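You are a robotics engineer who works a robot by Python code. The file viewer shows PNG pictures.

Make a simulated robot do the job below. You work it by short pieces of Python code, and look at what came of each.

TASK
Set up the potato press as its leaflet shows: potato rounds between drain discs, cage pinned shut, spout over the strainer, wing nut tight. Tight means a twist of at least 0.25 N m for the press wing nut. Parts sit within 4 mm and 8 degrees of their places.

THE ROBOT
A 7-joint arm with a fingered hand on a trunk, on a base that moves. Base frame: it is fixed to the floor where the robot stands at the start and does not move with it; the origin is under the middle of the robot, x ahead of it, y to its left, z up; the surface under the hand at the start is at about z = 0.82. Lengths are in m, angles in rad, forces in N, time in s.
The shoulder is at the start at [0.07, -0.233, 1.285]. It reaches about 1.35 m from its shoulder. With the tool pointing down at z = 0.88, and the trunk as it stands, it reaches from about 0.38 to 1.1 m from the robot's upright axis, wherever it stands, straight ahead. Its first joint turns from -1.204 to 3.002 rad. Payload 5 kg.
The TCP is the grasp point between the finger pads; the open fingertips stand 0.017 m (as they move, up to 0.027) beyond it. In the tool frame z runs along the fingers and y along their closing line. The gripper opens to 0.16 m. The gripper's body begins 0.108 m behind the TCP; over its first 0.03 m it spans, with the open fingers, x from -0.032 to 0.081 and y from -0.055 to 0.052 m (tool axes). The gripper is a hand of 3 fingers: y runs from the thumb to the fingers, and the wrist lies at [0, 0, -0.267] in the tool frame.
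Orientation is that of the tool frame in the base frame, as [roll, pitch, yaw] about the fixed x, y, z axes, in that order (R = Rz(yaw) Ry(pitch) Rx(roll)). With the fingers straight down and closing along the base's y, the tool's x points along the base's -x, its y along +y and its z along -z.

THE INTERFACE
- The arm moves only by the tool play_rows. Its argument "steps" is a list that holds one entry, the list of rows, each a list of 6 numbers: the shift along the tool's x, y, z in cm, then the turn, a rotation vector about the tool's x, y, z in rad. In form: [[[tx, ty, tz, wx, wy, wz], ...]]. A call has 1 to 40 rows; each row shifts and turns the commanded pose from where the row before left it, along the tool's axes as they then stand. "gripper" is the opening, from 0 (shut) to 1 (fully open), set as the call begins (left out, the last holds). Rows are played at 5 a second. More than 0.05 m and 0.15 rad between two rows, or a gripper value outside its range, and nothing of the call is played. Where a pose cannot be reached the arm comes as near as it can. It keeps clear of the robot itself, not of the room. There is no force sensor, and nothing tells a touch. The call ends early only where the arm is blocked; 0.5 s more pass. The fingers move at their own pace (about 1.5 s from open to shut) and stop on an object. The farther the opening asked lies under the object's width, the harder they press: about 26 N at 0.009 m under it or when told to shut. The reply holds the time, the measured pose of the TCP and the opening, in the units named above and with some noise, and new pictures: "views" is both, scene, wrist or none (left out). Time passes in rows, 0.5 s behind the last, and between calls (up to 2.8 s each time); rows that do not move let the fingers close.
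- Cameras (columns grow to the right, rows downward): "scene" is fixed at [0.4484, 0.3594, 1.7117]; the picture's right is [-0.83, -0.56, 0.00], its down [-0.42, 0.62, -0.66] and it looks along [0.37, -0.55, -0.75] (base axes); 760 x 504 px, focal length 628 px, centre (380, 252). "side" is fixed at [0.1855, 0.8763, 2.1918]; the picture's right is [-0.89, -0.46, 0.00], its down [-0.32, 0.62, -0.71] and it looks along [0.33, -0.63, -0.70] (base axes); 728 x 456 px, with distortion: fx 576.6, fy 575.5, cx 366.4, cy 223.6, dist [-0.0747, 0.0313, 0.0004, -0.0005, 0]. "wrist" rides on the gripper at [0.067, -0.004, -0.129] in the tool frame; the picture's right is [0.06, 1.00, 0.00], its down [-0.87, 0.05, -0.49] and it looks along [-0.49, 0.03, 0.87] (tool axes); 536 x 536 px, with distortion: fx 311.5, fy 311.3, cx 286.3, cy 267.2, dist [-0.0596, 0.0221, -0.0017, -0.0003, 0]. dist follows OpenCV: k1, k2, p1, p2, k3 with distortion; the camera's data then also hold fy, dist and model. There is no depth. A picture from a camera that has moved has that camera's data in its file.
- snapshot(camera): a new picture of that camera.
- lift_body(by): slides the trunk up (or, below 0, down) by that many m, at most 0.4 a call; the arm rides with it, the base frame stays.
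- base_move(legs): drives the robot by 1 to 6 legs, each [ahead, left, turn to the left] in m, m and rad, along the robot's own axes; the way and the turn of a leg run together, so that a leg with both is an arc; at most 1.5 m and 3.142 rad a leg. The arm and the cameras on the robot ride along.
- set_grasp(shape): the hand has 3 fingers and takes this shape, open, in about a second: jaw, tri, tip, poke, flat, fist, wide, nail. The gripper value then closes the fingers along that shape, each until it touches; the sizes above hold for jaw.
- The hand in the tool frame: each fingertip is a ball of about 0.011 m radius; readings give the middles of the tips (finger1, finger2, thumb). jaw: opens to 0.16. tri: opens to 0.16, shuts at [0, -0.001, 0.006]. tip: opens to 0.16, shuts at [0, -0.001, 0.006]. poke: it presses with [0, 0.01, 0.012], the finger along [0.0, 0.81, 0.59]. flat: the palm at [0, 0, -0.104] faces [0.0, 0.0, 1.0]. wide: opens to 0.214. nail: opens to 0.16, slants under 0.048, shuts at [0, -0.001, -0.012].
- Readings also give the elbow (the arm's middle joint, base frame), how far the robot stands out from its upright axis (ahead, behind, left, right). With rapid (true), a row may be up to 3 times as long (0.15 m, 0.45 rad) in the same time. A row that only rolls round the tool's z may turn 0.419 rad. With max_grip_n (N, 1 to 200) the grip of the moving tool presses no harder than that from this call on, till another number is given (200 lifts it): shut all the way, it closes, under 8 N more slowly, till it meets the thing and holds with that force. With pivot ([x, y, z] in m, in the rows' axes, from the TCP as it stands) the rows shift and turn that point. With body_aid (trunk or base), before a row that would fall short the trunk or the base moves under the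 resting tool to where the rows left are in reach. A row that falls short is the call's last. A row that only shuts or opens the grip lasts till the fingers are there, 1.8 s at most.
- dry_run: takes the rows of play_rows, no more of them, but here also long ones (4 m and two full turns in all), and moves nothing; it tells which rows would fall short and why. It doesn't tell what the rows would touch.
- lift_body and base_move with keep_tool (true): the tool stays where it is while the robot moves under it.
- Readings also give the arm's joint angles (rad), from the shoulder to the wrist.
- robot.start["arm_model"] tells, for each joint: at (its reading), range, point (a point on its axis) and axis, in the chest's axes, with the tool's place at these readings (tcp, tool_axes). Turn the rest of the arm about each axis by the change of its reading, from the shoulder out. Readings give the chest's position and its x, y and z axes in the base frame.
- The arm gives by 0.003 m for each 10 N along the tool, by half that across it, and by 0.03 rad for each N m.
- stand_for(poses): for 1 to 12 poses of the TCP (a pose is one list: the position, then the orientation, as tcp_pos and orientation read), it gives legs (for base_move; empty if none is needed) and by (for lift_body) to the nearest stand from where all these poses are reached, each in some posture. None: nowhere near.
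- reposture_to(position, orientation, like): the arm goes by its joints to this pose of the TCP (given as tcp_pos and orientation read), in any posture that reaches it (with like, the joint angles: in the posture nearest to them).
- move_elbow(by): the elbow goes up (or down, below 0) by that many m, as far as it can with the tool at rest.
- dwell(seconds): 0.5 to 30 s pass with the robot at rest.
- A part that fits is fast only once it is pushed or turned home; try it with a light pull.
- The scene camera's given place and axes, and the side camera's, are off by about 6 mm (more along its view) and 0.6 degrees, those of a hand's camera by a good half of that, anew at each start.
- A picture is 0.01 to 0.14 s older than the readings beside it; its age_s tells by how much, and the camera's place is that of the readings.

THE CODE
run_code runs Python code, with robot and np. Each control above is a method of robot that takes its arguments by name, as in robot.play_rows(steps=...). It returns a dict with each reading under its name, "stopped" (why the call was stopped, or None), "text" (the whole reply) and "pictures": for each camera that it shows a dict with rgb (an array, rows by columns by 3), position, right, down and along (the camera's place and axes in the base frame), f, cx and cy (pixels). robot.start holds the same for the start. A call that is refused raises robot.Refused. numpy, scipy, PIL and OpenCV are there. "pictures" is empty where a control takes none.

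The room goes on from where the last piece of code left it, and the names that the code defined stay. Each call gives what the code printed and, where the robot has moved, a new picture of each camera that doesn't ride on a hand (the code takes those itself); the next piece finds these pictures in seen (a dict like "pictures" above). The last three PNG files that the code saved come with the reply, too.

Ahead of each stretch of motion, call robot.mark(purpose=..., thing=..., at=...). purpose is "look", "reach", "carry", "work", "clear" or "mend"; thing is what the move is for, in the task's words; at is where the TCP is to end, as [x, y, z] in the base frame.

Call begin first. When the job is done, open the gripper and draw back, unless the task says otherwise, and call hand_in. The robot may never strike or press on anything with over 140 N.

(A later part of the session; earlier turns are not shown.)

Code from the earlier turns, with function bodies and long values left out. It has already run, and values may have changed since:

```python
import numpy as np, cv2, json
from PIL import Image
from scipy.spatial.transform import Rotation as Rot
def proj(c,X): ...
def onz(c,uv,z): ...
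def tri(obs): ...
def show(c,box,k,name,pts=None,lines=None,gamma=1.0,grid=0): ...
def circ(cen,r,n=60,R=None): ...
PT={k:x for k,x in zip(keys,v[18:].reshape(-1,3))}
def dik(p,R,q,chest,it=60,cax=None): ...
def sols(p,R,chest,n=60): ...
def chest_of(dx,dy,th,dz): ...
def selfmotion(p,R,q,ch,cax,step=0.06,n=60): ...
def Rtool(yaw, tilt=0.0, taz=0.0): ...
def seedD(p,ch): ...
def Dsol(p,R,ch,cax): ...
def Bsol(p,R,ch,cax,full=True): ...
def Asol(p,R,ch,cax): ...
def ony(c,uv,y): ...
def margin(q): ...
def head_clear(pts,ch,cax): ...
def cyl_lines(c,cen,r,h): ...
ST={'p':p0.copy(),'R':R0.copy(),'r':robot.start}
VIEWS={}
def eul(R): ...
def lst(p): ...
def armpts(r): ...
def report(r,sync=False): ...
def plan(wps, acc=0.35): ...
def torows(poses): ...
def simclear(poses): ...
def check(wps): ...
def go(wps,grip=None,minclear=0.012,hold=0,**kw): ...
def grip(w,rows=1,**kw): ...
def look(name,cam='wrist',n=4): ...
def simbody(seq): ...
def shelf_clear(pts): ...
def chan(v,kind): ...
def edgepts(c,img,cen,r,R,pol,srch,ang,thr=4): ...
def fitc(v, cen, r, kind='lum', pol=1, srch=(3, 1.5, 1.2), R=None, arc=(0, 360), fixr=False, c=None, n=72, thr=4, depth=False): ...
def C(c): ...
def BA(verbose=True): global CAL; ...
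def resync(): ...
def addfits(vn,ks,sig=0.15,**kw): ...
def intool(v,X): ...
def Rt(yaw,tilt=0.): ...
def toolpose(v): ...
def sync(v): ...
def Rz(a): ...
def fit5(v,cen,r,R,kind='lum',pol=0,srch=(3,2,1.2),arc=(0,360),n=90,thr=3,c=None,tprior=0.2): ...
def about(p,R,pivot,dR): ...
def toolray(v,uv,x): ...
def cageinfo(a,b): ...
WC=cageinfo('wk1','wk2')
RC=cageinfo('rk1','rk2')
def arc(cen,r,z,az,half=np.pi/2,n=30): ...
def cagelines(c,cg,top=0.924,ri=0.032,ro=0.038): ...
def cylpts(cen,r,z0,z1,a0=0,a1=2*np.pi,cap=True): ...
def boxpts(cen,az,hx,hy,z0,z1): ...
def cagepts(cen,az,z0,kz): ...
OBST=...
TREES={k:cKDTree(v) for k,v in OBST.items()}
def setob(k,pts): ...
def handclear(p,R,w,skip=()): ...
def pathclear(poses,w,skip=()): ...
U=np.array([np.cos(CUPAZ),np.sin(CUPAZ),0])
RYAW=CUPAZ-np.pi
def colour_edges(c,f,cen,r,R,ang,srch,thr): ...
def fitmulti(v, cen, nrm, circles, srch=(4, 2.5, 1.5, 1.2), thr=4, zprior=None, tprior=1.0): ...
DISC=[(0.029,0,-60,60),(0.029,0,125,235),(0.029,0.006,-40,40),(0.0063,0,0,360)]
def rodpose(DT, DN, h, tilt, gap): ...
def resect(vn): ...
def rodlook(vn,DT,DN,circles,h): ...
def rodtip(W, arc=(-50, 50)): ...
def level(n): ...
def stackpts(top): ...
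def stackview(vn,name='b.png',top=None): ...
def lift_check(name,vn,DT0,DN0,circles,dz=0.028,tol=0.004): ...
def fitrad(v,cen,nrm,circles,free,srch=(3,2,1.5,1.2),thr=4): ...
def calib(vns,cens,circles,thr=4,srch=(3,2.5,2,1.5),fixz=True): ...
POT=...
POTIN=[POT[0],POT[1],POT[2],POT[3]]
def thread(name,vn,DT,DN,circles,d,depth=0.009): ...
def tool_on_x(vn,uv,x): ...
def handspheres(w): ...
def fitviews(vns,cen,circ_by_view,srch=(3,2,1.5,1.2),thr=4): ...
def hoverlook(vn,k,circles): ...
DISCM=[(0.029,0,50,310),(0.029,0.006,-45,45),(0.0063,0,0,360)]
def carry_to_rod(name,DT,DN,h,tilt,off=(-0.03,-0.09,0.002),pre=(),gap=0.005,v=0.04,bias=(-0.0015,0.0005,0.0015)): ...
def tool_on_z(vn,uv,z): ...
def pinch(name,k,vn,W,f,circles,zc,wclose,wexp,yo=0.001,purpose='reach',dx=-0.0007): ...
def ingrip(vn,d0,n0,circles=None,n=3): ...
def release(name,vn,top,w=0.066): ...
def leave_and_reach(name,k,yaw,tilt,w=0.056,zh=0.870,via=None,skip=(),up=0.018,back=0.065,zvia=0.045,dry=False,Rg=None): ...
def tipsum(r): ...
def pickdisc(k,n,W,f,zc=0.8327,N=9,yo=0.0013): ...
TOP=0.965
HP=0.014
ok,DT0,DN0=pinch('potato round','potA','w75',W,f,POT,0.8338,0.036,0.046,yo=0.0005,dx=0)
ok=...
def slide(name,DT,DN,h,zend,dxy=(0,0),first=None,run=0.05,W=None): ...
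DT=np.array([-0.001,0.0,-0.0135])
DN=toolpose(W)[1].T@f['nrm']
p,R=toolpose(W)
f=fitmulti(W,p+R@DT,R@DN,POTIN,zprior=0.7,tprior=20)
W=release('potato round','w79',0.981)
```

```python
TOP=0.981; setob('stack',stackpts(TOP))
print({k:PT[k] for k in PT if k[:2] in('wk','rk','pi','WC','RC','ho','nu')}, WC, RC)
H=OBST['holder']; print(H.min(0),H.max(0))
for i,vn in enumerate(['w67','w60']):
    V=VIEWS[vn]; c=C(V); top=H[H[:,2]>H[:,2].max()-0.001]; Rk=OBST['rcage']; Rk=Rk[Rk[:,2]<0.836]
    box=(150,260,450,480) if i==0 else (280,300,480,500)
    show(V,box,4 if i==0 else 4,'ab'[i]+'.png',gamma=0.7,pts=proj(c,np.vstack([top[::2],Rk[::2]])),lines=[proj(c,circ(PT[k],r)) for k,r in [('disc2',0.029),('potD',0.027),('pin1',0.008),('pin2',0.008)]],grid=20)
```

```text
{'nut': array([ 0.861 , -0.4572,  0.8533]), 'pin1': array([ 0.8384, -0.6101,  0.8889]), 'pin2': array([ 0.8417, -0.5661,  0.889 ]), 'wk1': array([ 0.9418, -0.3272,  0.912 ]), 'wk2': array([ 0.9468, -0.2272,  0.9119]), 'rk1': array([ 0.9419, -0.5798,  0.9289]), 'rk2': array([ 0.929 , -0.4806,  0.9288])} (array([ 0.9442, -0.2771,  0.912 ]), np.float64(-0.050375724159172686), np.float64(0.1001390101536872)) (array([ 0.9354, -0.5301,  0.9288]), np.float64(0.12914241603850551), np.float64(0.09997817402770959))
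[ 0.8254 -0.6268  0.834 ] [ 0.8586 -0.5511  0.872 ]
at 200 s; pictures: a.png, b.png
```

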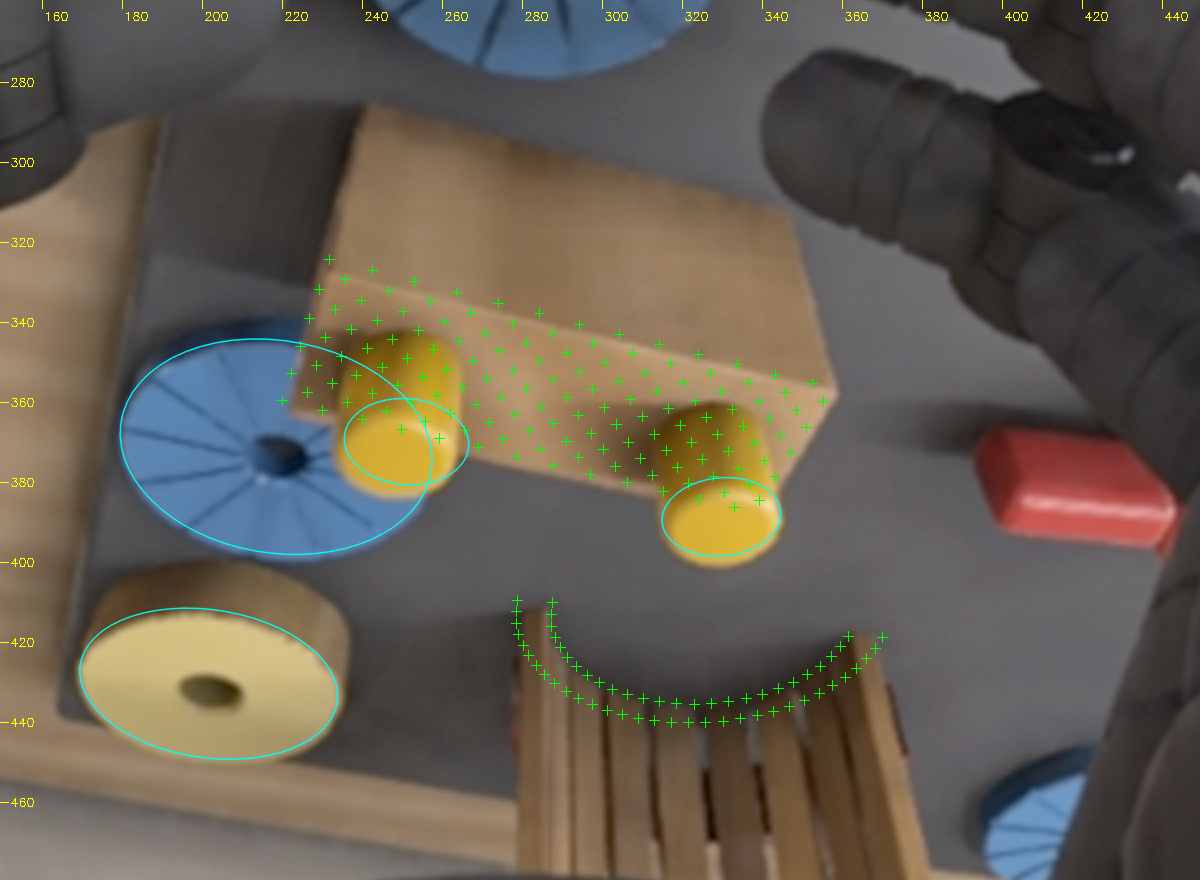

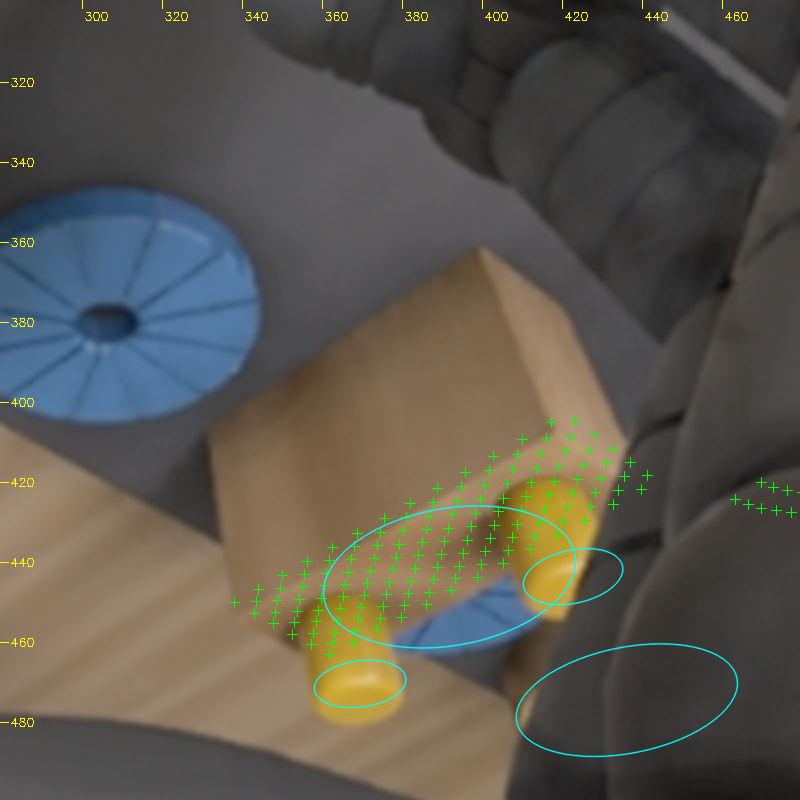

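```python
for k in ('pin1','pin2'): setob(k,cylpts(PT[k],0.0085,0.872,0.892))
def allclear(p,R,w,skip=(),n=3):
    H=handspheres(w); X=H[:,:3]@R.T+p
    return sorted([(round(float((T.query(X)[0]-H[:,3]).min()*1000),1),k) for k,T in TREES.items() if k not in skip])[:n]
for yaw in (0.04,0.08,0.12,0.16):
    R=Rt(yaw,0); print(yaw,[allclear(np.r_[PT['disc2'][:2],z],R,0.056,['disc2'],2) for z in [0.834,0.85,0.87,0.9]])
sync(VIEWS['w79'])
VIA=[([0.668,-0.10,ST['p'][2]+0.018],Rt(-0.2),0.048,0.06),([0.83,-0.59,0.935],Rt(0.12),0.048,0.06)]
leave_and_reach('drain disc','disc2',0.12,0,skip=('disc2',),dry=True,via=VIA)
```

```text
0.04 [[(4.3, 'rcage'), (14.0, 'holder')], [(7.0, 'rcage'), (14.5, 'holder')], [(12.3, 'rcage'), (18.8, 'holder')], [(6.9, 'rcage'), (30.4, 'pin2')]]
0.08 [[(6.2, 'rcage'), (11.4, 'holder')], [(9.0, 'rcage'), (12.0, 'holder')], [(14.8, 'rcage'), (16.7, 'holder')], [(8.7, 'rcage'), (28.7, 'pin2')]]
0.12 [[(8.1, 'rcage'), (8.8, 'holder')], [(9.7, 'holder'), (11.0, 'rcage')], [(14.8, 'holder'), (17.1, 'rcage')], [(10.6, 'rcage'), (26.8, 'pin2')]]
0.16 [[(6.3, 'holder'), (10.0, 'rcage')], [(7.3, 'holder'), (13.0, 'rcage')], [(12.9, 'holder'), (14.8, 'pin2')], [(12.4, 'rcage'), (25.1, 'pin2')]]
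hand [(0.0032, 'stack'), (0.0034, 'stack'), (0.0084, 'stack'), (0.0167, 'stack'), (0.0069, 'stack'), (0.0135, 'rod')] (0.0132, 'rcage')
24 (np.float64(0.065), np.float64(0.058), array([ 2.34,  0.35, -2.49,  1.37, -1.14,  0.81,  0.4 ]), np.float64(0.0))
at 200 s; pictures: none, as the robot has not moved
```

```python
def leave_and_reach(name,k,yaw,tilt,w=None,zh=0.874,via=None,skip=(),up=0.018,back=0.065,zvia=0.04,dry=False,Rg=None):
    p=ST['p'].copy(); R=ST['R'].copy(); Rg=Rt(yaw,tilt) if Rg is None else Rg; hov=np.r_[PT[k][:2],zh]-Rg[:,1]*0.001
    wps=[(p+U*0.012+[0,0,up],R,0.012,0.01),(p+U*back+[0,0,up+0.004],R,0.028,0.03)]
    wps+=via if via is not None else [([0.668,-0.10,p[2]+up],Rt(RYAW*0.7+yaw*0.3),0.048,0.06)]
    wps+=[(hov+[0,0,zvia],Rg,0.04,0.025),(hov,Rg,0.015)]
    poses=plan(wps); pc=[handclear(a,b,w or 0.066,skip) for i,(a,b) in enumerate(poses)]; print('hand',pc[:6],min(pc[6:],key=lambda x:x[0]))
    if dry: print(len(poses),simclear(poses)); return
    if min(x[0] for x in pc)<0.0015: print(pc); raise RuntimeError('hand too near')
    robot.mark(purpose='reach',thing=name,at=lst(hov)); go(wps,grip=w,hold=1)
leave_and_reach('drain disc','disc2',0.12,0,skip=('disc2',),via=VIA,zh=0.882,zvia=0.035)
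W,f=hoverlook('w80','disc2',DISCM); print(f['cen'])
c=C(W); Rk=OBST['rcage']; H=OBST['holder']
show(W,(100,0,536,436),2.4,'b.png',gamma=0.7,pts=proj(c,np.vstack([H[H[:,2]>0.871][::2],Rk[Rk[:,2]<0.836][::2]])),lines=[proj(c,circ(PT['rk1'],0.009)),proj(c,circ(PT['rk1']-[0,0,0.016],0.009))])
```

```text
hand [(0.0032, 'stack'), (0.0048, 'stack'), (0.0089, 'stack'), (0.0168, 'stack'), (0.0021, 'stack'), (0.0083, 'stack')] (0.0121, 'rcage')
24 rows; clear (np.float64(0.065), np.float64(0.058), array([ 2.35,  0.35, -2.49,  1.36, -1.15,  0.83,  0.39]), np.float64(0.0))
t 205.9 tcp [ 0.8986 -0.6283  0.8785] err mm [-3.9 -1.  -3.5] rot [ 1. -3. -2.] w 0.0656 stop None
   q [2.33, 0.372, -2.424, 1.356, -1.227, 0.782, 0.358] elb [0.452, -0.633, 1.2901] chest z 0.9453 shelf 0.122 tips [[0.0148, 0.0427, 0.0022], [-0.0146, 0.0444, 0.0013], [0.0006, -0.0445, -0.0006]]
tool [ 0.8994 -0.6288  0.8795] [-3.2 -1.5 -2.5] part off [ 0.1 -0.9  0.6] 0.25 85 103
[ 0.9025 -0.6272  0.8406]
at 206 s; pictures: scene, side, a.png, b.png
```

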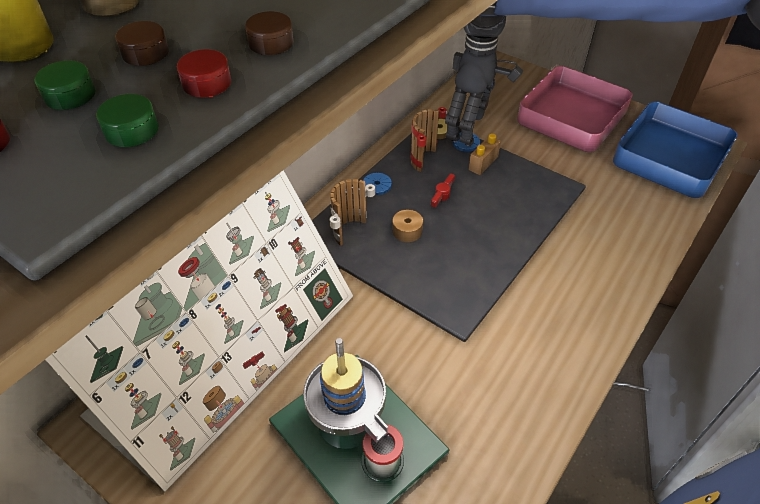

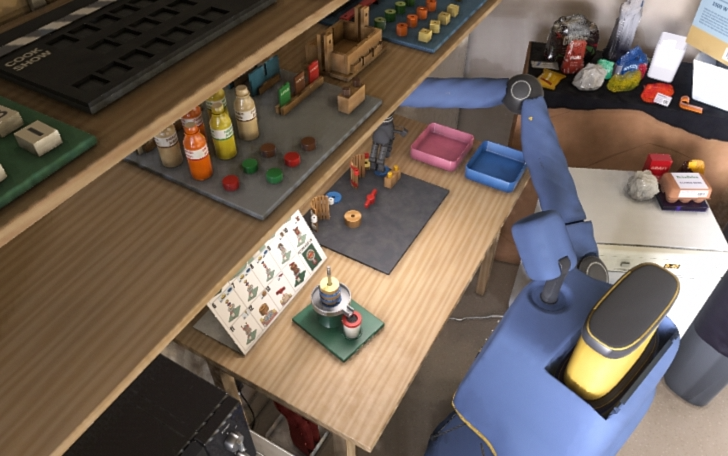

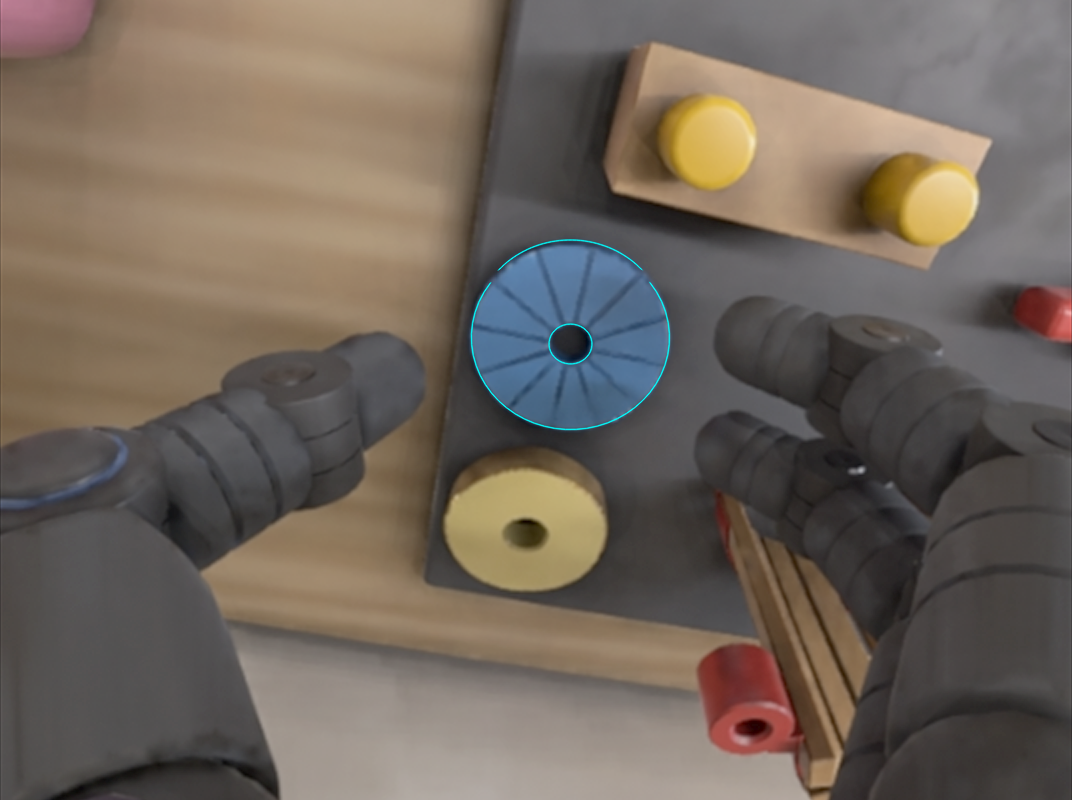

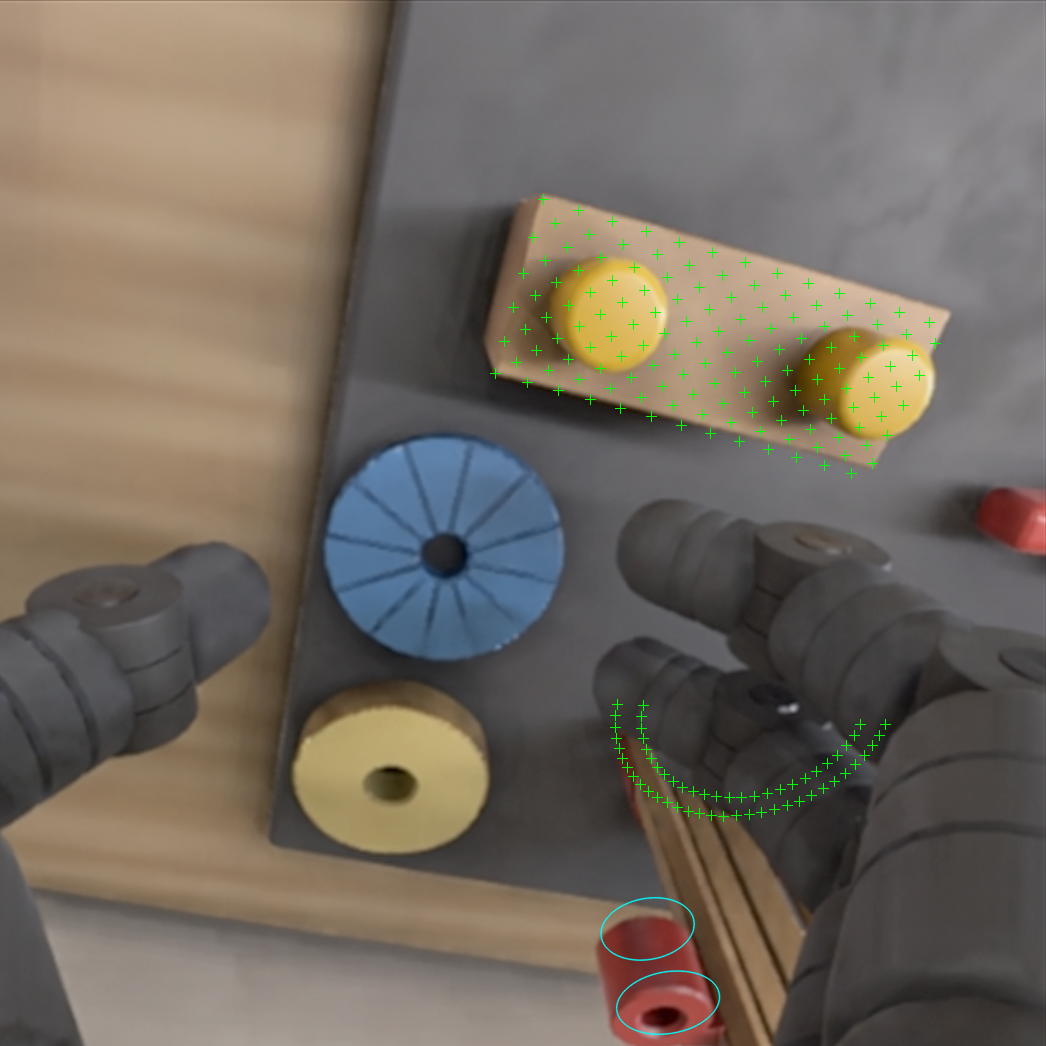

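```python
c=C(W); g=chan(W,'r')
for v in (200,230,260):
    row=g[v,205:250]; i=np.argmin(row); print(v,205+i,row[max(0,i-4):i+5].round(0),onz(c,(205+i+1.5,v),0.834))
for k in ('pin1','pin2'):
    o=[]
    for vn in ('w80','w67','w68','w60'):
        if vn=='w60' and k=='pin2': continue
        V=VIEWS[vn]; cc=C(V)
        f2=fitc(V,PT[k]+[0,0,0.002],0.008,'yel',srch=(5,3,2,1.5),arc=(-80,80) if vn!='w80' else (0,360),fixr=True)
        if f2: o.append((cc,f2['uv'])); print(k,vn,f2['cen'],f2['n'])
    print(k,tri(o))
```

```text
200 242 [32. 31. 28. 26. 24. 24. 32. 40. 46.] [ 0.8901 -0.6537  0.834 ]
230 234 [37. 31. 28. 24. 20. 34. 51. 53. 51.] [ 0.9096 -0.6563  0.834 ]
260 247 [23. 24. 22. 19. 17. 25. 38.] [ 0.9287 -0.646   0.834 ]
pin1 w80 [ 0.8392 -0.6117  0.8909] 25
pin1 w67 [ 0.8389 -0.6114  0.8909] 27
pin1 w68 [ 0.8374 -0.6114  0.8909] 23
pin1 w60 [ 0.839  -0.6118  0.8909] 30
pin1 (array([ 0.839 , -0.6115,  0.8906]), [array([ 0.4, -0.7]), array([-0.2, -0.4]), array([-0.9,  1.4]), array([ 0.3, -0.7])])
pin2 w80 [ 0.8425 -0.5664  0.891 ] 20
pin2 w67 [ 0.841  -0.5661  0.891 ] 27
pin2 w68 [ 0.839  -0.5676  0.891 ] 28
pin2 (array([ 0.8428, -0.5655,  0.8891]), [array([-0.7,  0.1]), array([-0.4, -0.6]), array([1., 1.])])
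at 206 s; pictures: none, as the robot has not moved
```

```python
PT['pin1']=np.array([0.839,-0.6115,0.8905]); PT['pin2']=np.array([0.8422,-0.5662,0.8905])
def pickdisc(k,n,W,f,zc=0.8327,N=9,yo=0.0013,roll=0.0,w=0.056):
    name='drain disc'; sync(W); Rg=ST['R'].copy(); Rg=Rot.from_rotvec(Rg[:,0]*np.radians(roll)).as_matrix()@Rg; cen=np.r_[f['cen'][:2],0.840]
    tgt=np.r_[cen[:2],zc]-np.r_[Rg[:2,1],0]*yo; print('tool y',Rg[:,1],allclear(tgt,Rg,w,[k]))
    robot.mark(purpose='reach',thing=name,at=lst(tgt))
    go([(np.r_[tgt[:2],0.858],Rg,0.012),(tgt,Rg,0.008)],grip=w)
    r=grip(0.036,rows=4,max_grip_n=5); print('sum',tipsum(r))
    D1,N1,f,im1=ingrip(f'w{n}',[(0.0003,0.0013,-0.006),(0.002,0.0013,-0.006),(-0.002,0.0013,-0.006)],[Rg.T@[0,0,1.]]*3)
    Image.fromarray(im1).save('a.png')
    if abs(r['width']-0.049)>0.003 or f['n']<60: return False,D1,N1
    p=ST['p'].copy(); robot.mark(purpose='carry',thing=name,at=lst(PT['rodtop']+[0,0,0.005]))
    r=go([(p+[0,0,0.004],Rg,0.0013),(p+[0,0,0.016],Rg,0.005)],max_grip_n=N); print('sum',tipsum(r))
    DT,DN,f,im2=ingrip(f'w{n+1}',[D1,D1+[0,-0.001,0.002]],[N1,N1+[0,-0.1,0]])
    Image.fromarray(np.hstack([im1,im2])).save('a.png')
    return f['n']>60 and abs(r['width']-0.048)<0.003,DT,DN
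ok,DT,DN=pickdisc('disc2',81,W,f,zc=0.8333,roll=1.0); print(ok)
```

```text
tool y [-0.1197  0.9927 -0.0175] [(8.0, 'rcage'), (9.0, 'holder'), (17.0, 'pin2')]
6 rows; clear (np.float64(0.126), np.float64(0.126), array([ 2.28,  0.39, -2.41,  1.39, -1.19,  0.71,  0.4 ]), np.float64(0.0))
t 207.6 tcp [ 0.9022 -0.6275  0.838 ] err mm [-0.5  0.9  4.7] rot [ 7. -2. -3.] w 0.0548 stop None
   q [2.279, 0.396, -2.388, 1.384, -1.215, 0.703, 0.391] elb [0.4579, -0.6508, 1.2688] chest z 0.9444 shelf 0.148 tips [[0.0152, 0.0366, -0.0058], [-0.0147, 0.0379, -0.0059], [0.0006, -0.04, -0.0066]]
t 209.0 tcp [ 0.9028 -0.6272  0.8372] err mm [0.1 1.2 3.9] rot [-0.  1. -1.] w 0.0473 stop None
   q [2.279, 0.394, -2.388, 1.386, -1.215, 0.698, 0.393] elb [0.4579, -0.6508, 1.2688] chest z 0.9444 shelf 0.148 tips [[0.0156, 0.0346, -0.0107], [-0.0151, 0.0331, -0.0103], [-0.0006, -0.0363, -0.0116]]
sum 0.0701
w81 tcp [ 0.9036 -0.6271  0.8361] [ 0.0012  0.0006 -0.0035] [-0.001 -0.026 -1.   ] 0.28 77 99 thumb edge [-0.0284 -0.0028] f1 -0.0042 f2 -0.0042
6 rows; clear (np.float64(0.141), np.float64(0.141), array([ 2.29,  0.39, -2.39,  1.37, -1.23,  0.72,  0.37]), np.float64(0.0))
t 210.5 tcp [ 0.903  -0.6281  0.852 ] err mm [0.3 0.3 2.7] rot [-0. -1. -1.] w 0.047 stop None
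   q [2.293, 0.389, -2.388, 1.375, -1.232, 0.716, 0.377] elb [0.4587, -0.643, 1.273] chest z 0.9444 shelf 0.14 tips [[0.0149, 0.033, -0.012], [-0.0157, 0.0332, -0.0127], [0.0001, -0.036, -0.0119]]
sum 0.0691
w82 tcp [ 0.9031 -0.6273  0.8518] [ 0.0015  0.0001 -0.0043] [-0.012 -0.031 -0.999] 0.24 75 98 thumb edge [-0.0289 -0.0034] f1 -0.0053 f2 -0.005
True
at 211 s; pictures: scene, side, a.png
```

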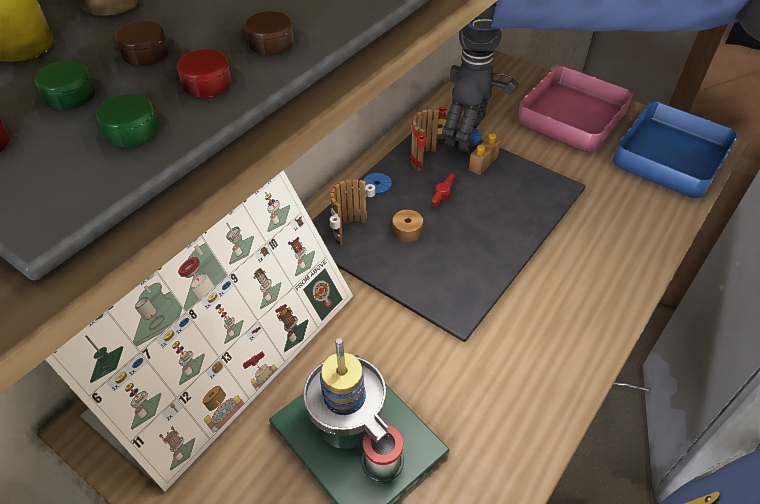

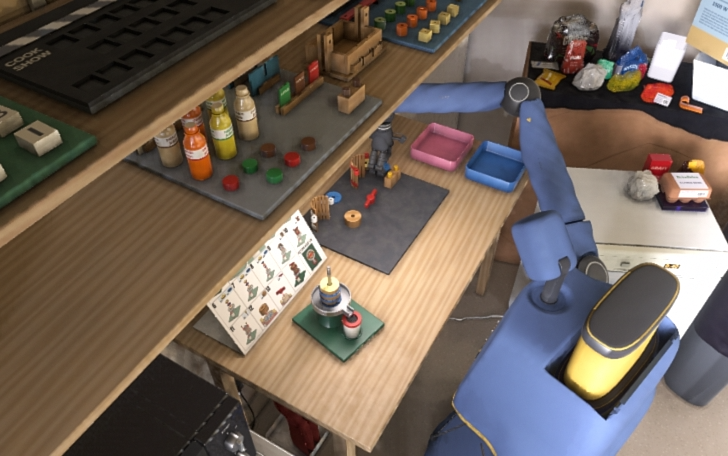

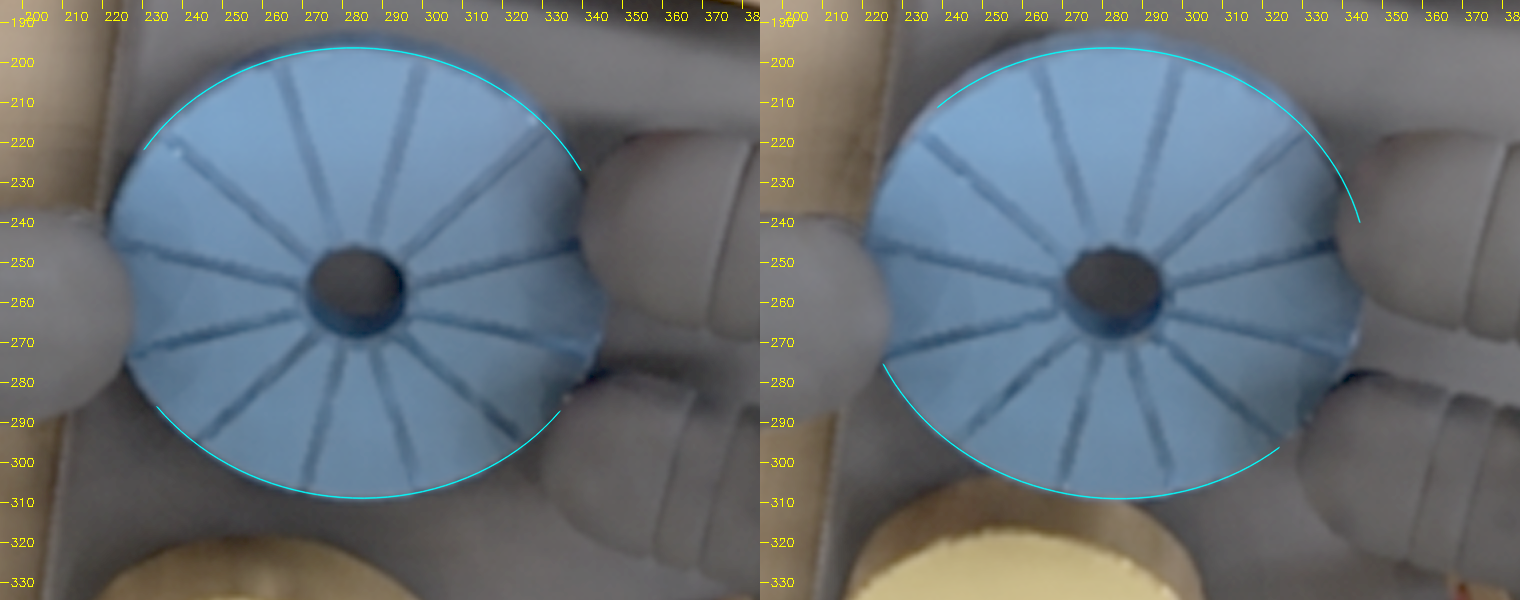

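```python
D2,N2,f,im=ingrip('w83',[DT],[DN]); assert np.linalg.norm(D2-DT)<0.001
setob('disc2',None); sync(VIEWS['w83']); DT=DT+[-0.0005,0,0.001]; p=ST['p'].copy()
pre=[(p+[-0.002,0,0.062],ST['R'],0.012,0.025),([0.80,-0.56,0.922],Rt(0.08,1),0.032,0.06)]
hov,R=rodpose(DT,DN,0.006,8,0.005); poses=plan(pre+[(hov+[-0.012,-0.075,0.002],R,0.035,0.05)])
print([allclear(a,b,0.047,n=1)[0] for a,b in poses[:14]])
dd=[min(T.query(circ(a+b@(DT+[0,0,0.006]),0.029))[0].min() for k,T in TREES.items()) for a,b in poses]; print(np.round(dd,3))
assert min(dd)>0.006
carry_to_rod('drain disc',DT,DN,0.006,8,off=(-0.012,-0.075,0.002),pre=pre,v=0.035,bias=(-0.0015,0.0,0.0))
W,f,hb=rodlook('w84',DT,DN,DISC,0.006); tip=rodtip(W)
if tip is not None: print('d',((tip-hb)*1000).round(1))
```

```text
w83 tcp [ 0.9031 -0.6273  0.8518] [ 0.0015  0.0001 -0.0044] [-0.013 -0.023 -1.   ] 0.24 74 98 thumb edge [-0.0288 -0.0037] f1 -0.0052 f2 -0.0049
[(10.9, 'holder'), (15.6, 'holder'), (16.1, 'rcage'), (11.7, 'rcage'), (14.7, 'rcage'), (24.8, 'rcage'), (25.4, 'pin2'), (27.9, 'pin1'), (33.9, 'pin1'), (46.8, 'pin2'), (63.4, 'pin2'), (81.8, 'pin2'), (106.0, 'pin2'), (114.4, 'block')]
[0.016 0.019 0.021 0.027 0.025 0.022 0.022 0.024 0.028 0.038 0.061 0.09  0.106 0.113 0.116 0.124 0.135 0.151 0.17  0.18  0.157 0.131 0.106 0.083 0.062 0.049 0.045 0.043]
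hand (0.011, 'holder', 0)
31 rows; clear (np.float64(0.028), np.float64(0.023), array([ 2.61, -0.14, -1.7 ,  1.55, -1.32,  0.89,  1.66]), np.float64(0.0))
t 217.9 tcp [0.7327 0.0352 1.0574] err mm [ 1.  -0.6 -1.7] rot [ 0. -2.  1.] w 0.047 stop None
   q [2.656, -0.14, -1.77, 1.58, -1.204, 0.927, 1.714] elb [0.4159, -0.3109, 1.429] chest z 0.9449 shelf 0.035 tips [[0.0149, 0.033, -0.012], [-0.0155, 0.0309, -0.0124], [-0.0002, -0.0372, -0.0109]]
tool [0.7323 0.0334 1.0569] [ 0.6 -2.4 -2.2]
part [0.7312 0.0332 1.0589] [-0.1526  0.0192  0.9881] 0.2 76 85 in tool [ 0.0007 -0.0006 -0.0021] was [ 0.001   0.0001 -0.0033] 
underside - rod tip mm [-0.4 -3.1  1.7]
strainer off [ 0.1 -0.8  0. ] 51
tip off mm [-1.  -0.2  0. ] 18 0.11
d [-0.6  3.  -1.7]
at 218 s; pictures: scene, side, a.png, b.png
```

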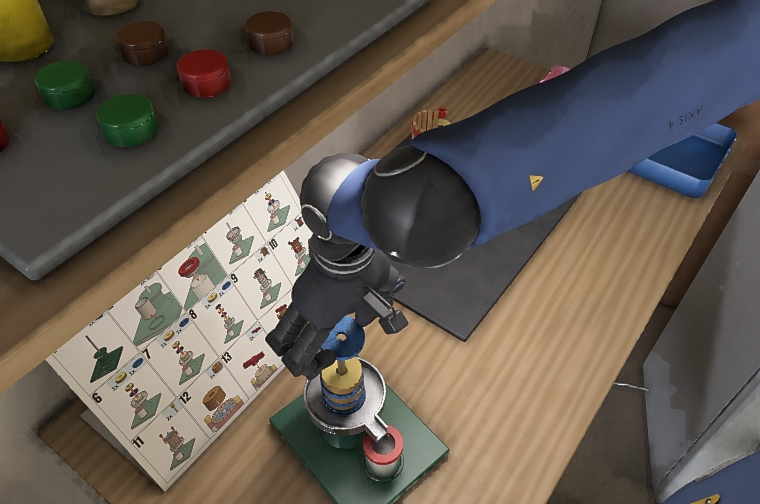

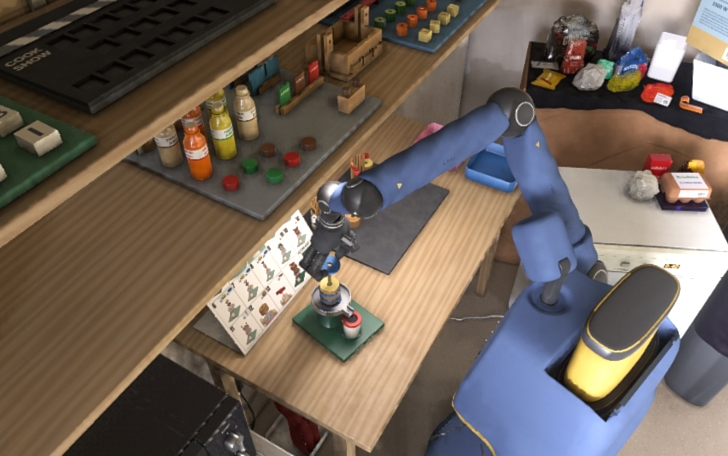

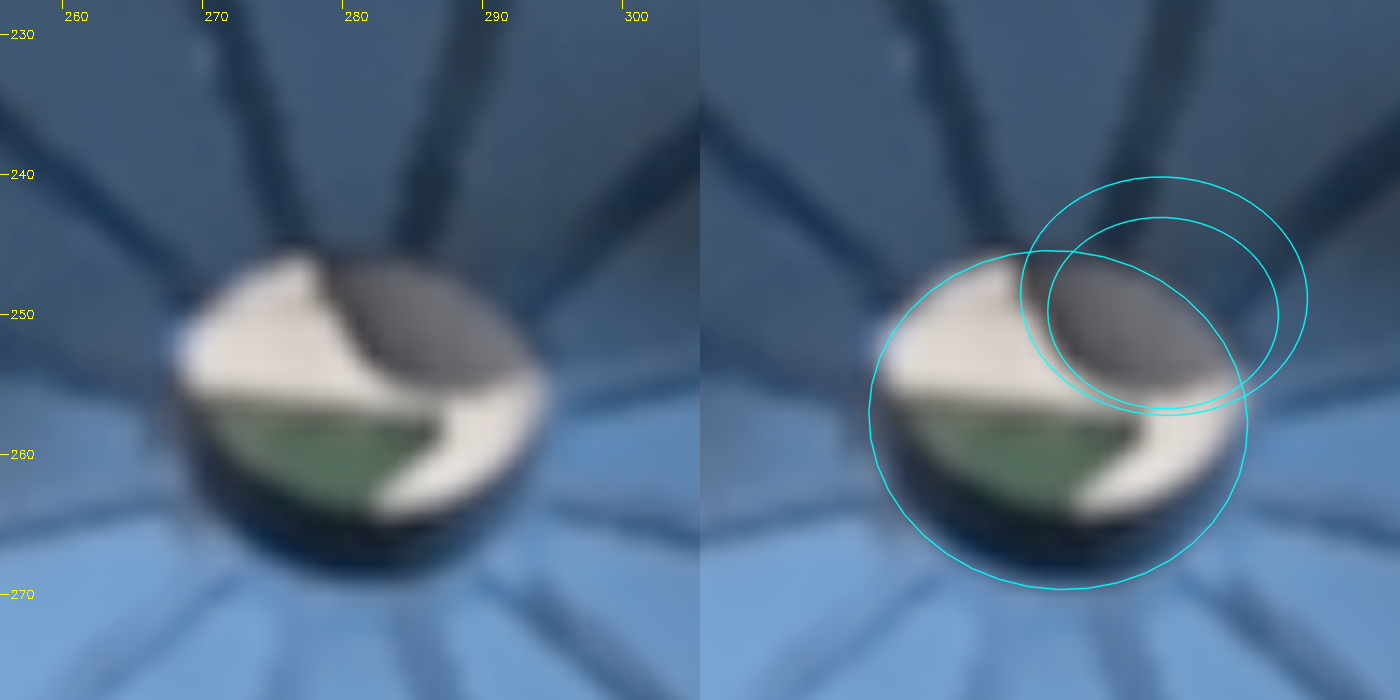

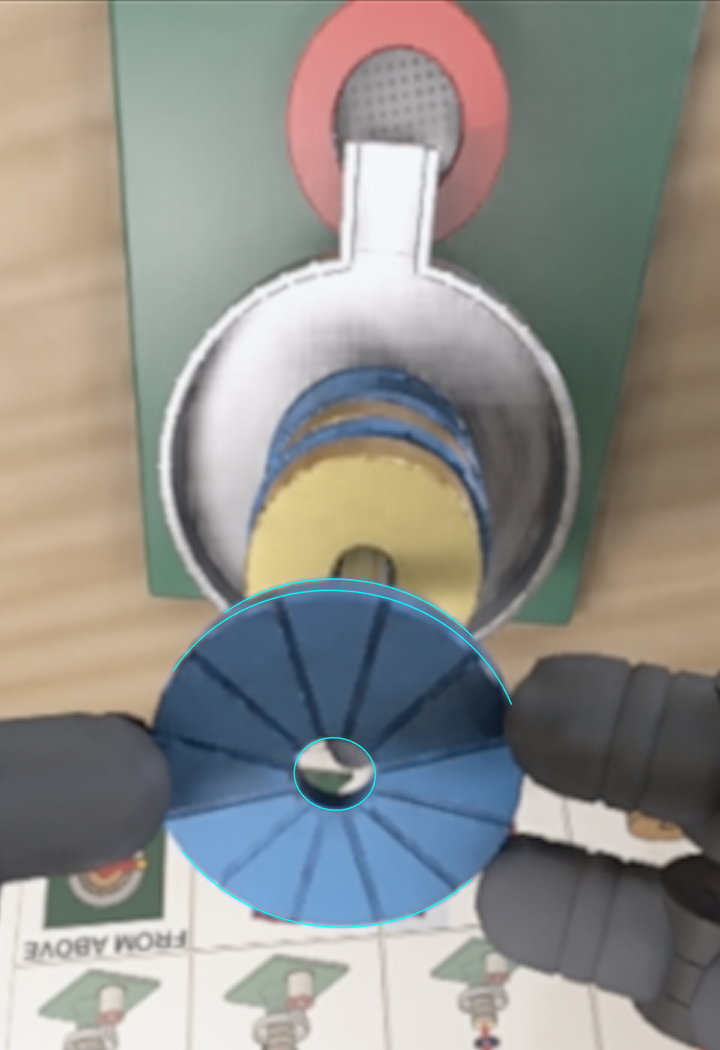

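```python
DT=np.array([0.001,-0.0006,-0.0028]); DN=toolpose(W)[1].T@f['nrm']
ok,W,f=thread('drain disc','w85',DT,DN,DISC,[-0.0001,0.0029,-0.002],depth=0.008); print(ok)
if ok:
    slide('drain disc',DT,DN,0.006,0.9855,dxy=(0.0003,0.0),run=0.04,W=W)
    W=release('drain disc','w86',0.988,w=0.070)
```

```text
4 rows; clear (np.float64(0.035), np.float64(0.025), array([ 2.64, -0.14, -1.76,  1.59, -1.2 ,  0.91,  1.73]), np.float64(0.0))
t 219.1 tcp [0.7336 0.0386 1.0469] err mm [ 2.  -0.1 -2.2] rot [-0. -4. -1.] w 0.047 stop None
   q [2.642, -0.145, -1.761, 1.588, -1.201, 0.909, 1.731] elb [0.4227, -0.304, 1.4225] chest z 0.945 shelf 0.04 tips [[0.0156, 0.0322, -0.0122], [-0.0155, 0.0309, -0.0124], [-0.0002, -0.0372, -0.0109]]
in tool [ 0.0005 -0.0008 -0.0025] [ 0.0077 -0.0505 -0.9987] 69 81 cmd err [ 2.  -0.8 -0.6] cen [0.7327 0.0375 1.0509]
True
7 rows; clear (np.float64(0.039), np.float64(0.029), array([ 2.54, -0.16, -1.78,  1.59, -1.18,  0.96,  1.74]), np.float64(0.0))
t 220.9 tcp [0.7329 0.0383 0.9841] err mm [ 1.  -0.4 -2. ] rot [ 3. -5.  1.] w 0.0465 stop None
   q [2.538, -0.166, -1.787, 1.587, -1.182, 0.955, 1.735] elb [0.4699, -0.3132, 1.3914] chest z 0.9446 shelf 0.064 tips [[0.0156, 0.0322, -0.0122], [-0.0151, 0.0331, -0.0119], [-0.0002, -0.0372, -0.0109]]
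t 222.4 tcp [0.7332 0.0384 0.9836] err mm [ 1.3 -0.3 -2.5] rot [ 0. -3.  2.] w 0.0697 stop None
   q [2.538, -0.166, -1.787, 1.587, -1.182, 0.953, 1.735] elb [0.4695, -0.3105, 1.3898] chest z 0.9445 shelf 0.065 tips [[0.0149, 0.0455, 0.0055], [-0.015, 0.0453, 0.0052], [-0.0006, -0.0461, 0.0028]]
at 222 s; pictures: scene, side, c.png, a.png
```

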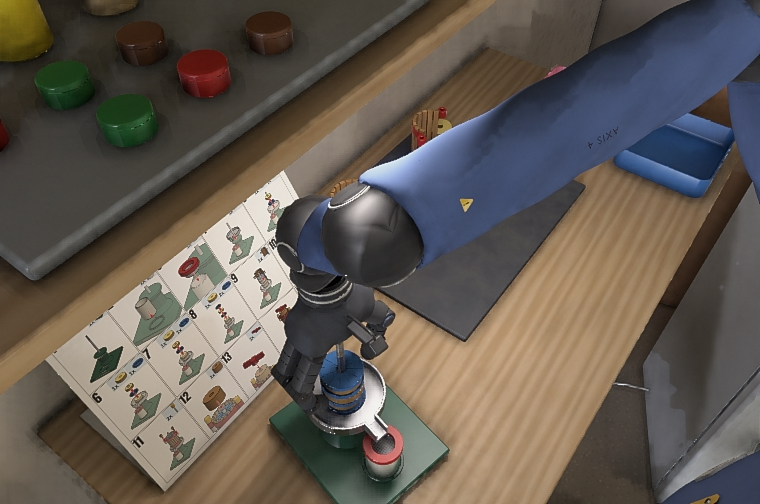

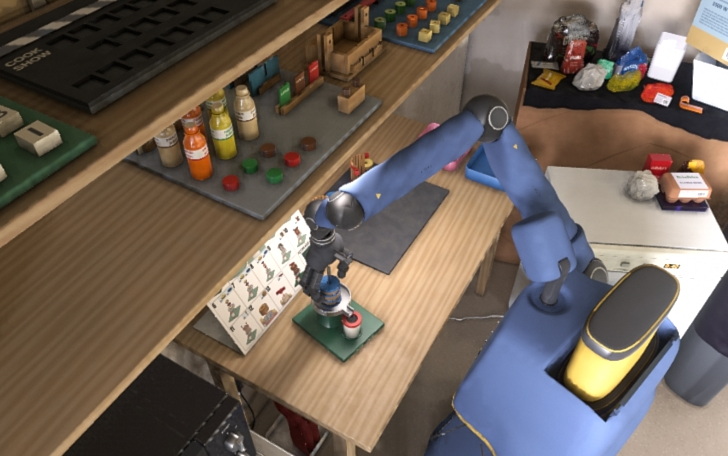

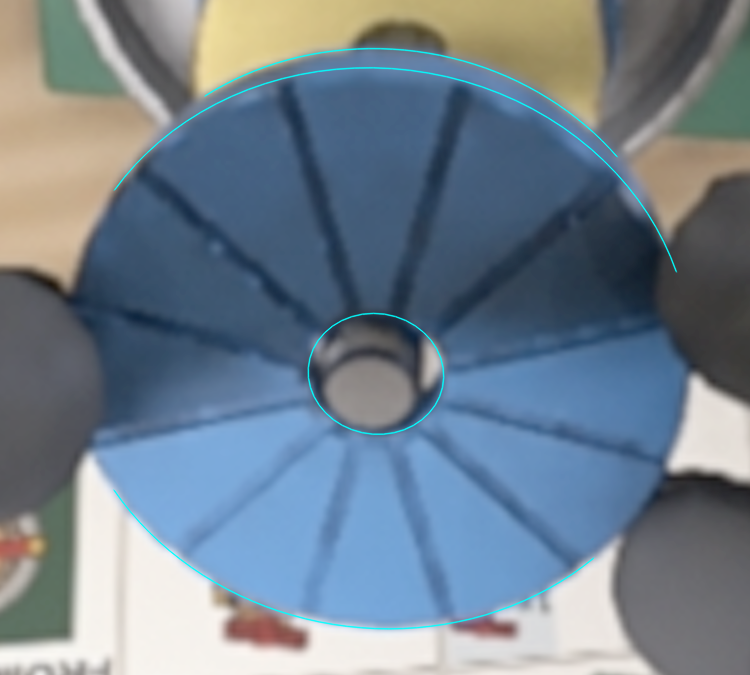

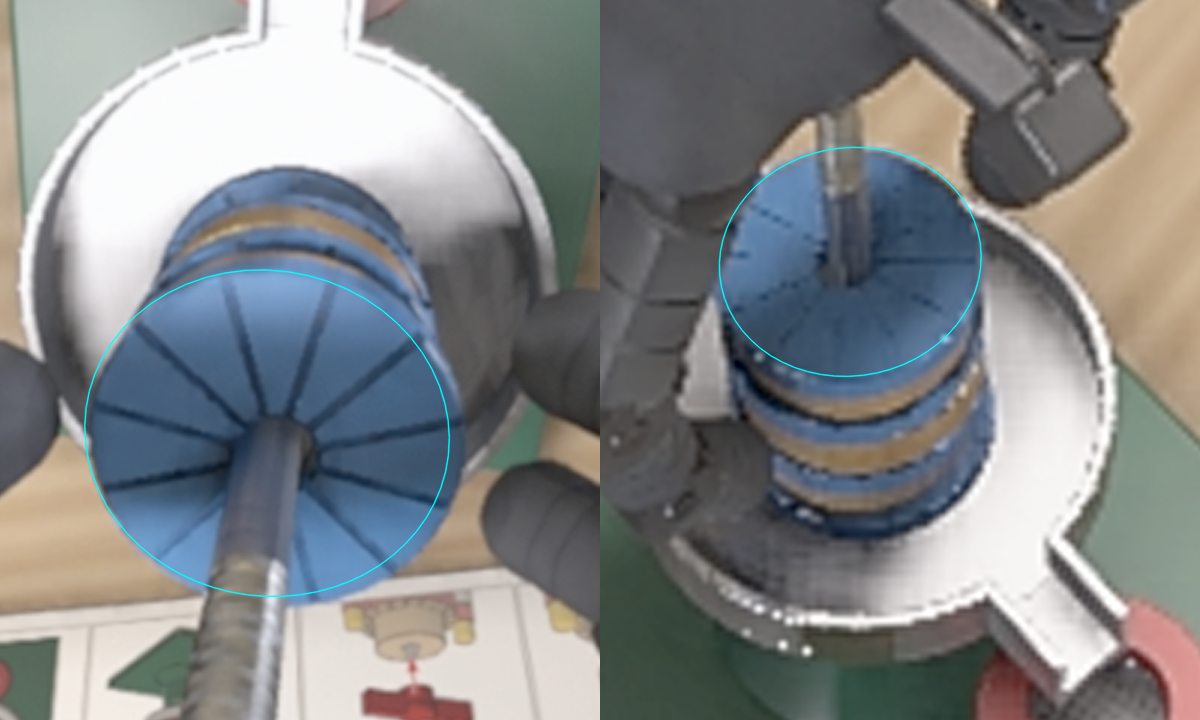

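```python
TOP=0.9875; setob('stack',stackpts(TOP)); sync(VIEWS['w86'])
V=VIEWS['w80']; c=C(V); f=fitmulti(V,PT['potD']+[0,0,0.002],[0,0,1],POT,zprior=3,tprior=200); print(f['cen'],f['n'],f['tot']); PT['potD']=np.r_[f['cen'][:2],0.848]
print('wall foot',onz(c,(120,372),0.829),onz(c,(230,391),0.829),onz(c,(345,405),0.829),'mat corner',onz(c,(213,351),0.834)); Wl=OBST['wall']; print(Wl[np.abs(Wl[:,1]+0.6)<0.004][:1])
# red knuckle from two close views
for yaw in (-0.65,-0.7,-0.75,-0.8,-0.85,-0.9):
    R=Rt(yaw,0); print(yaw,min([allclear(np.r_[PT['potD'][:2],z],R,0.06,['potD'],2) for z in [0.834,0.85,0.87,0.885,0.9,0.92]]))
VIA=[([0.668,-0.10,ST['p'][2]+0.01],Rt(-0.35),0.048,0.06),([0.90,-0.62,0.975],Rt(-0.78),0.048,0.05)]
leave_and_reach('potato round','potD',-0.78,0,skip=('potD',),dry=True,via=VIA,zh=0.882,zvia=0.075,up=0.022)
```

```text
[ 0.9697 -0.6297  0.848 ] 68 78
wall foot [ 1.0577 -0.7402  0.829 ] [ 1.0629 -0.6464  0.829 ] [ 1.0633 -0.5425  0.829 ] mat corner [ 1.0126 -0.6633  0.834 ]
[[ 1.0637 -0.604   0.82  ]]
-0.65 [(19.1, 'rcage'), (25.1, 'wall')]
-0.7 [(22.0, 'rcage'), (22.6, 'wall')]
-0.75 [(20.2, 'wall'), (23.5, 'rcage')]
-0.8 [(18.0, 'wall'), (22.5, 'rcage')]
-0.85 [(15.9, 'wall'), (20.9, 'rcage')]
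-0.9 [(14.0, 'wall'), (19.1, 'rcage')]
hand [(0.0039, 'stack'), (0.0091, 'stack'), (0.0126, 'stack'), (0.021, 'stack'), (0.0121, 'stack'), (0.0047, 'stack')] (0.0196, 'wall')
28 (np.float64(0.048), np.float64(0.04), array([ 2.22,  0.25, -2.43,  1.07, -1.3 ,  0.86,  1.1 ]), np.float64(0.0))
at 222 s; pictures: none, as the robot has not moved
```

```python
VIA=[([0.664,-0.10,ST['p'][2]+0.026],Rt(-0.35),0.048,0.06),([0.90,-0.62,0.975],Rt(-0.7),0.048,0.05)]
leave_and_reach('potato round','potD',-0.7,0,skip=('potD',),via=VIA,zh=0.884,zvia=0.075,up=0.024,back=0.068)
W,f=hoverlook('w87','potD',POT); print(f['cen'])
c=C(W); Rk=OBST['rcage']
show(W,(100,0,536,436),2.4,'b.png',gamma=0.7,pts=proj(c,Rk[Rk[:,2]<0.836][::2]),lines=[proj(c,circ(PT['rk1'],0.009)),proj(c,circ(PT['rk1']-[0,0,0.016],0.009))])
```

```text
hand [(0.004, 'stack'), (0.0096, 'stack'), (0.0136, 'stack'), (0.0215, 'stack'), (0.0201, 'stack'), (0.0124, 'stack')] (0.0213, 'rcage')
28 rows; clear (np.float64(0.043), np.float64(0.039), array([ 2.22,  0.25, -2.45,  1.07, -1.29,  0.87,  1.02]), np.float64(0.0))
t 229.0 tcp [ 0.9663 -0.6303  0.8849] err mm [-2.8  0.1  0.9] rot [ 0. -5.  1.] w 0.0699 stop None
   q [2.246, 0.246, -2.461, 1.101, -1.271, 0.874, 1.049] elb [0.5114, -0.585, 1.2664] chest z 0.9437 shelf 0.129 tips [[0.0149, 0.0455, 0.0055], [-0.015, 0.0453, 0.0052], [0.0002, -0.047, 0.0028]]
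tool [ 0.9659 -0.6308  0.8845] [-3.2 -0.4  0.5] part off [-0.7  1.2  0. ] 0.21 61 78
[ 0.9691 -0.6285  0.848 ]
at 229 s; pictures: scene, side, a.png, b.png
```

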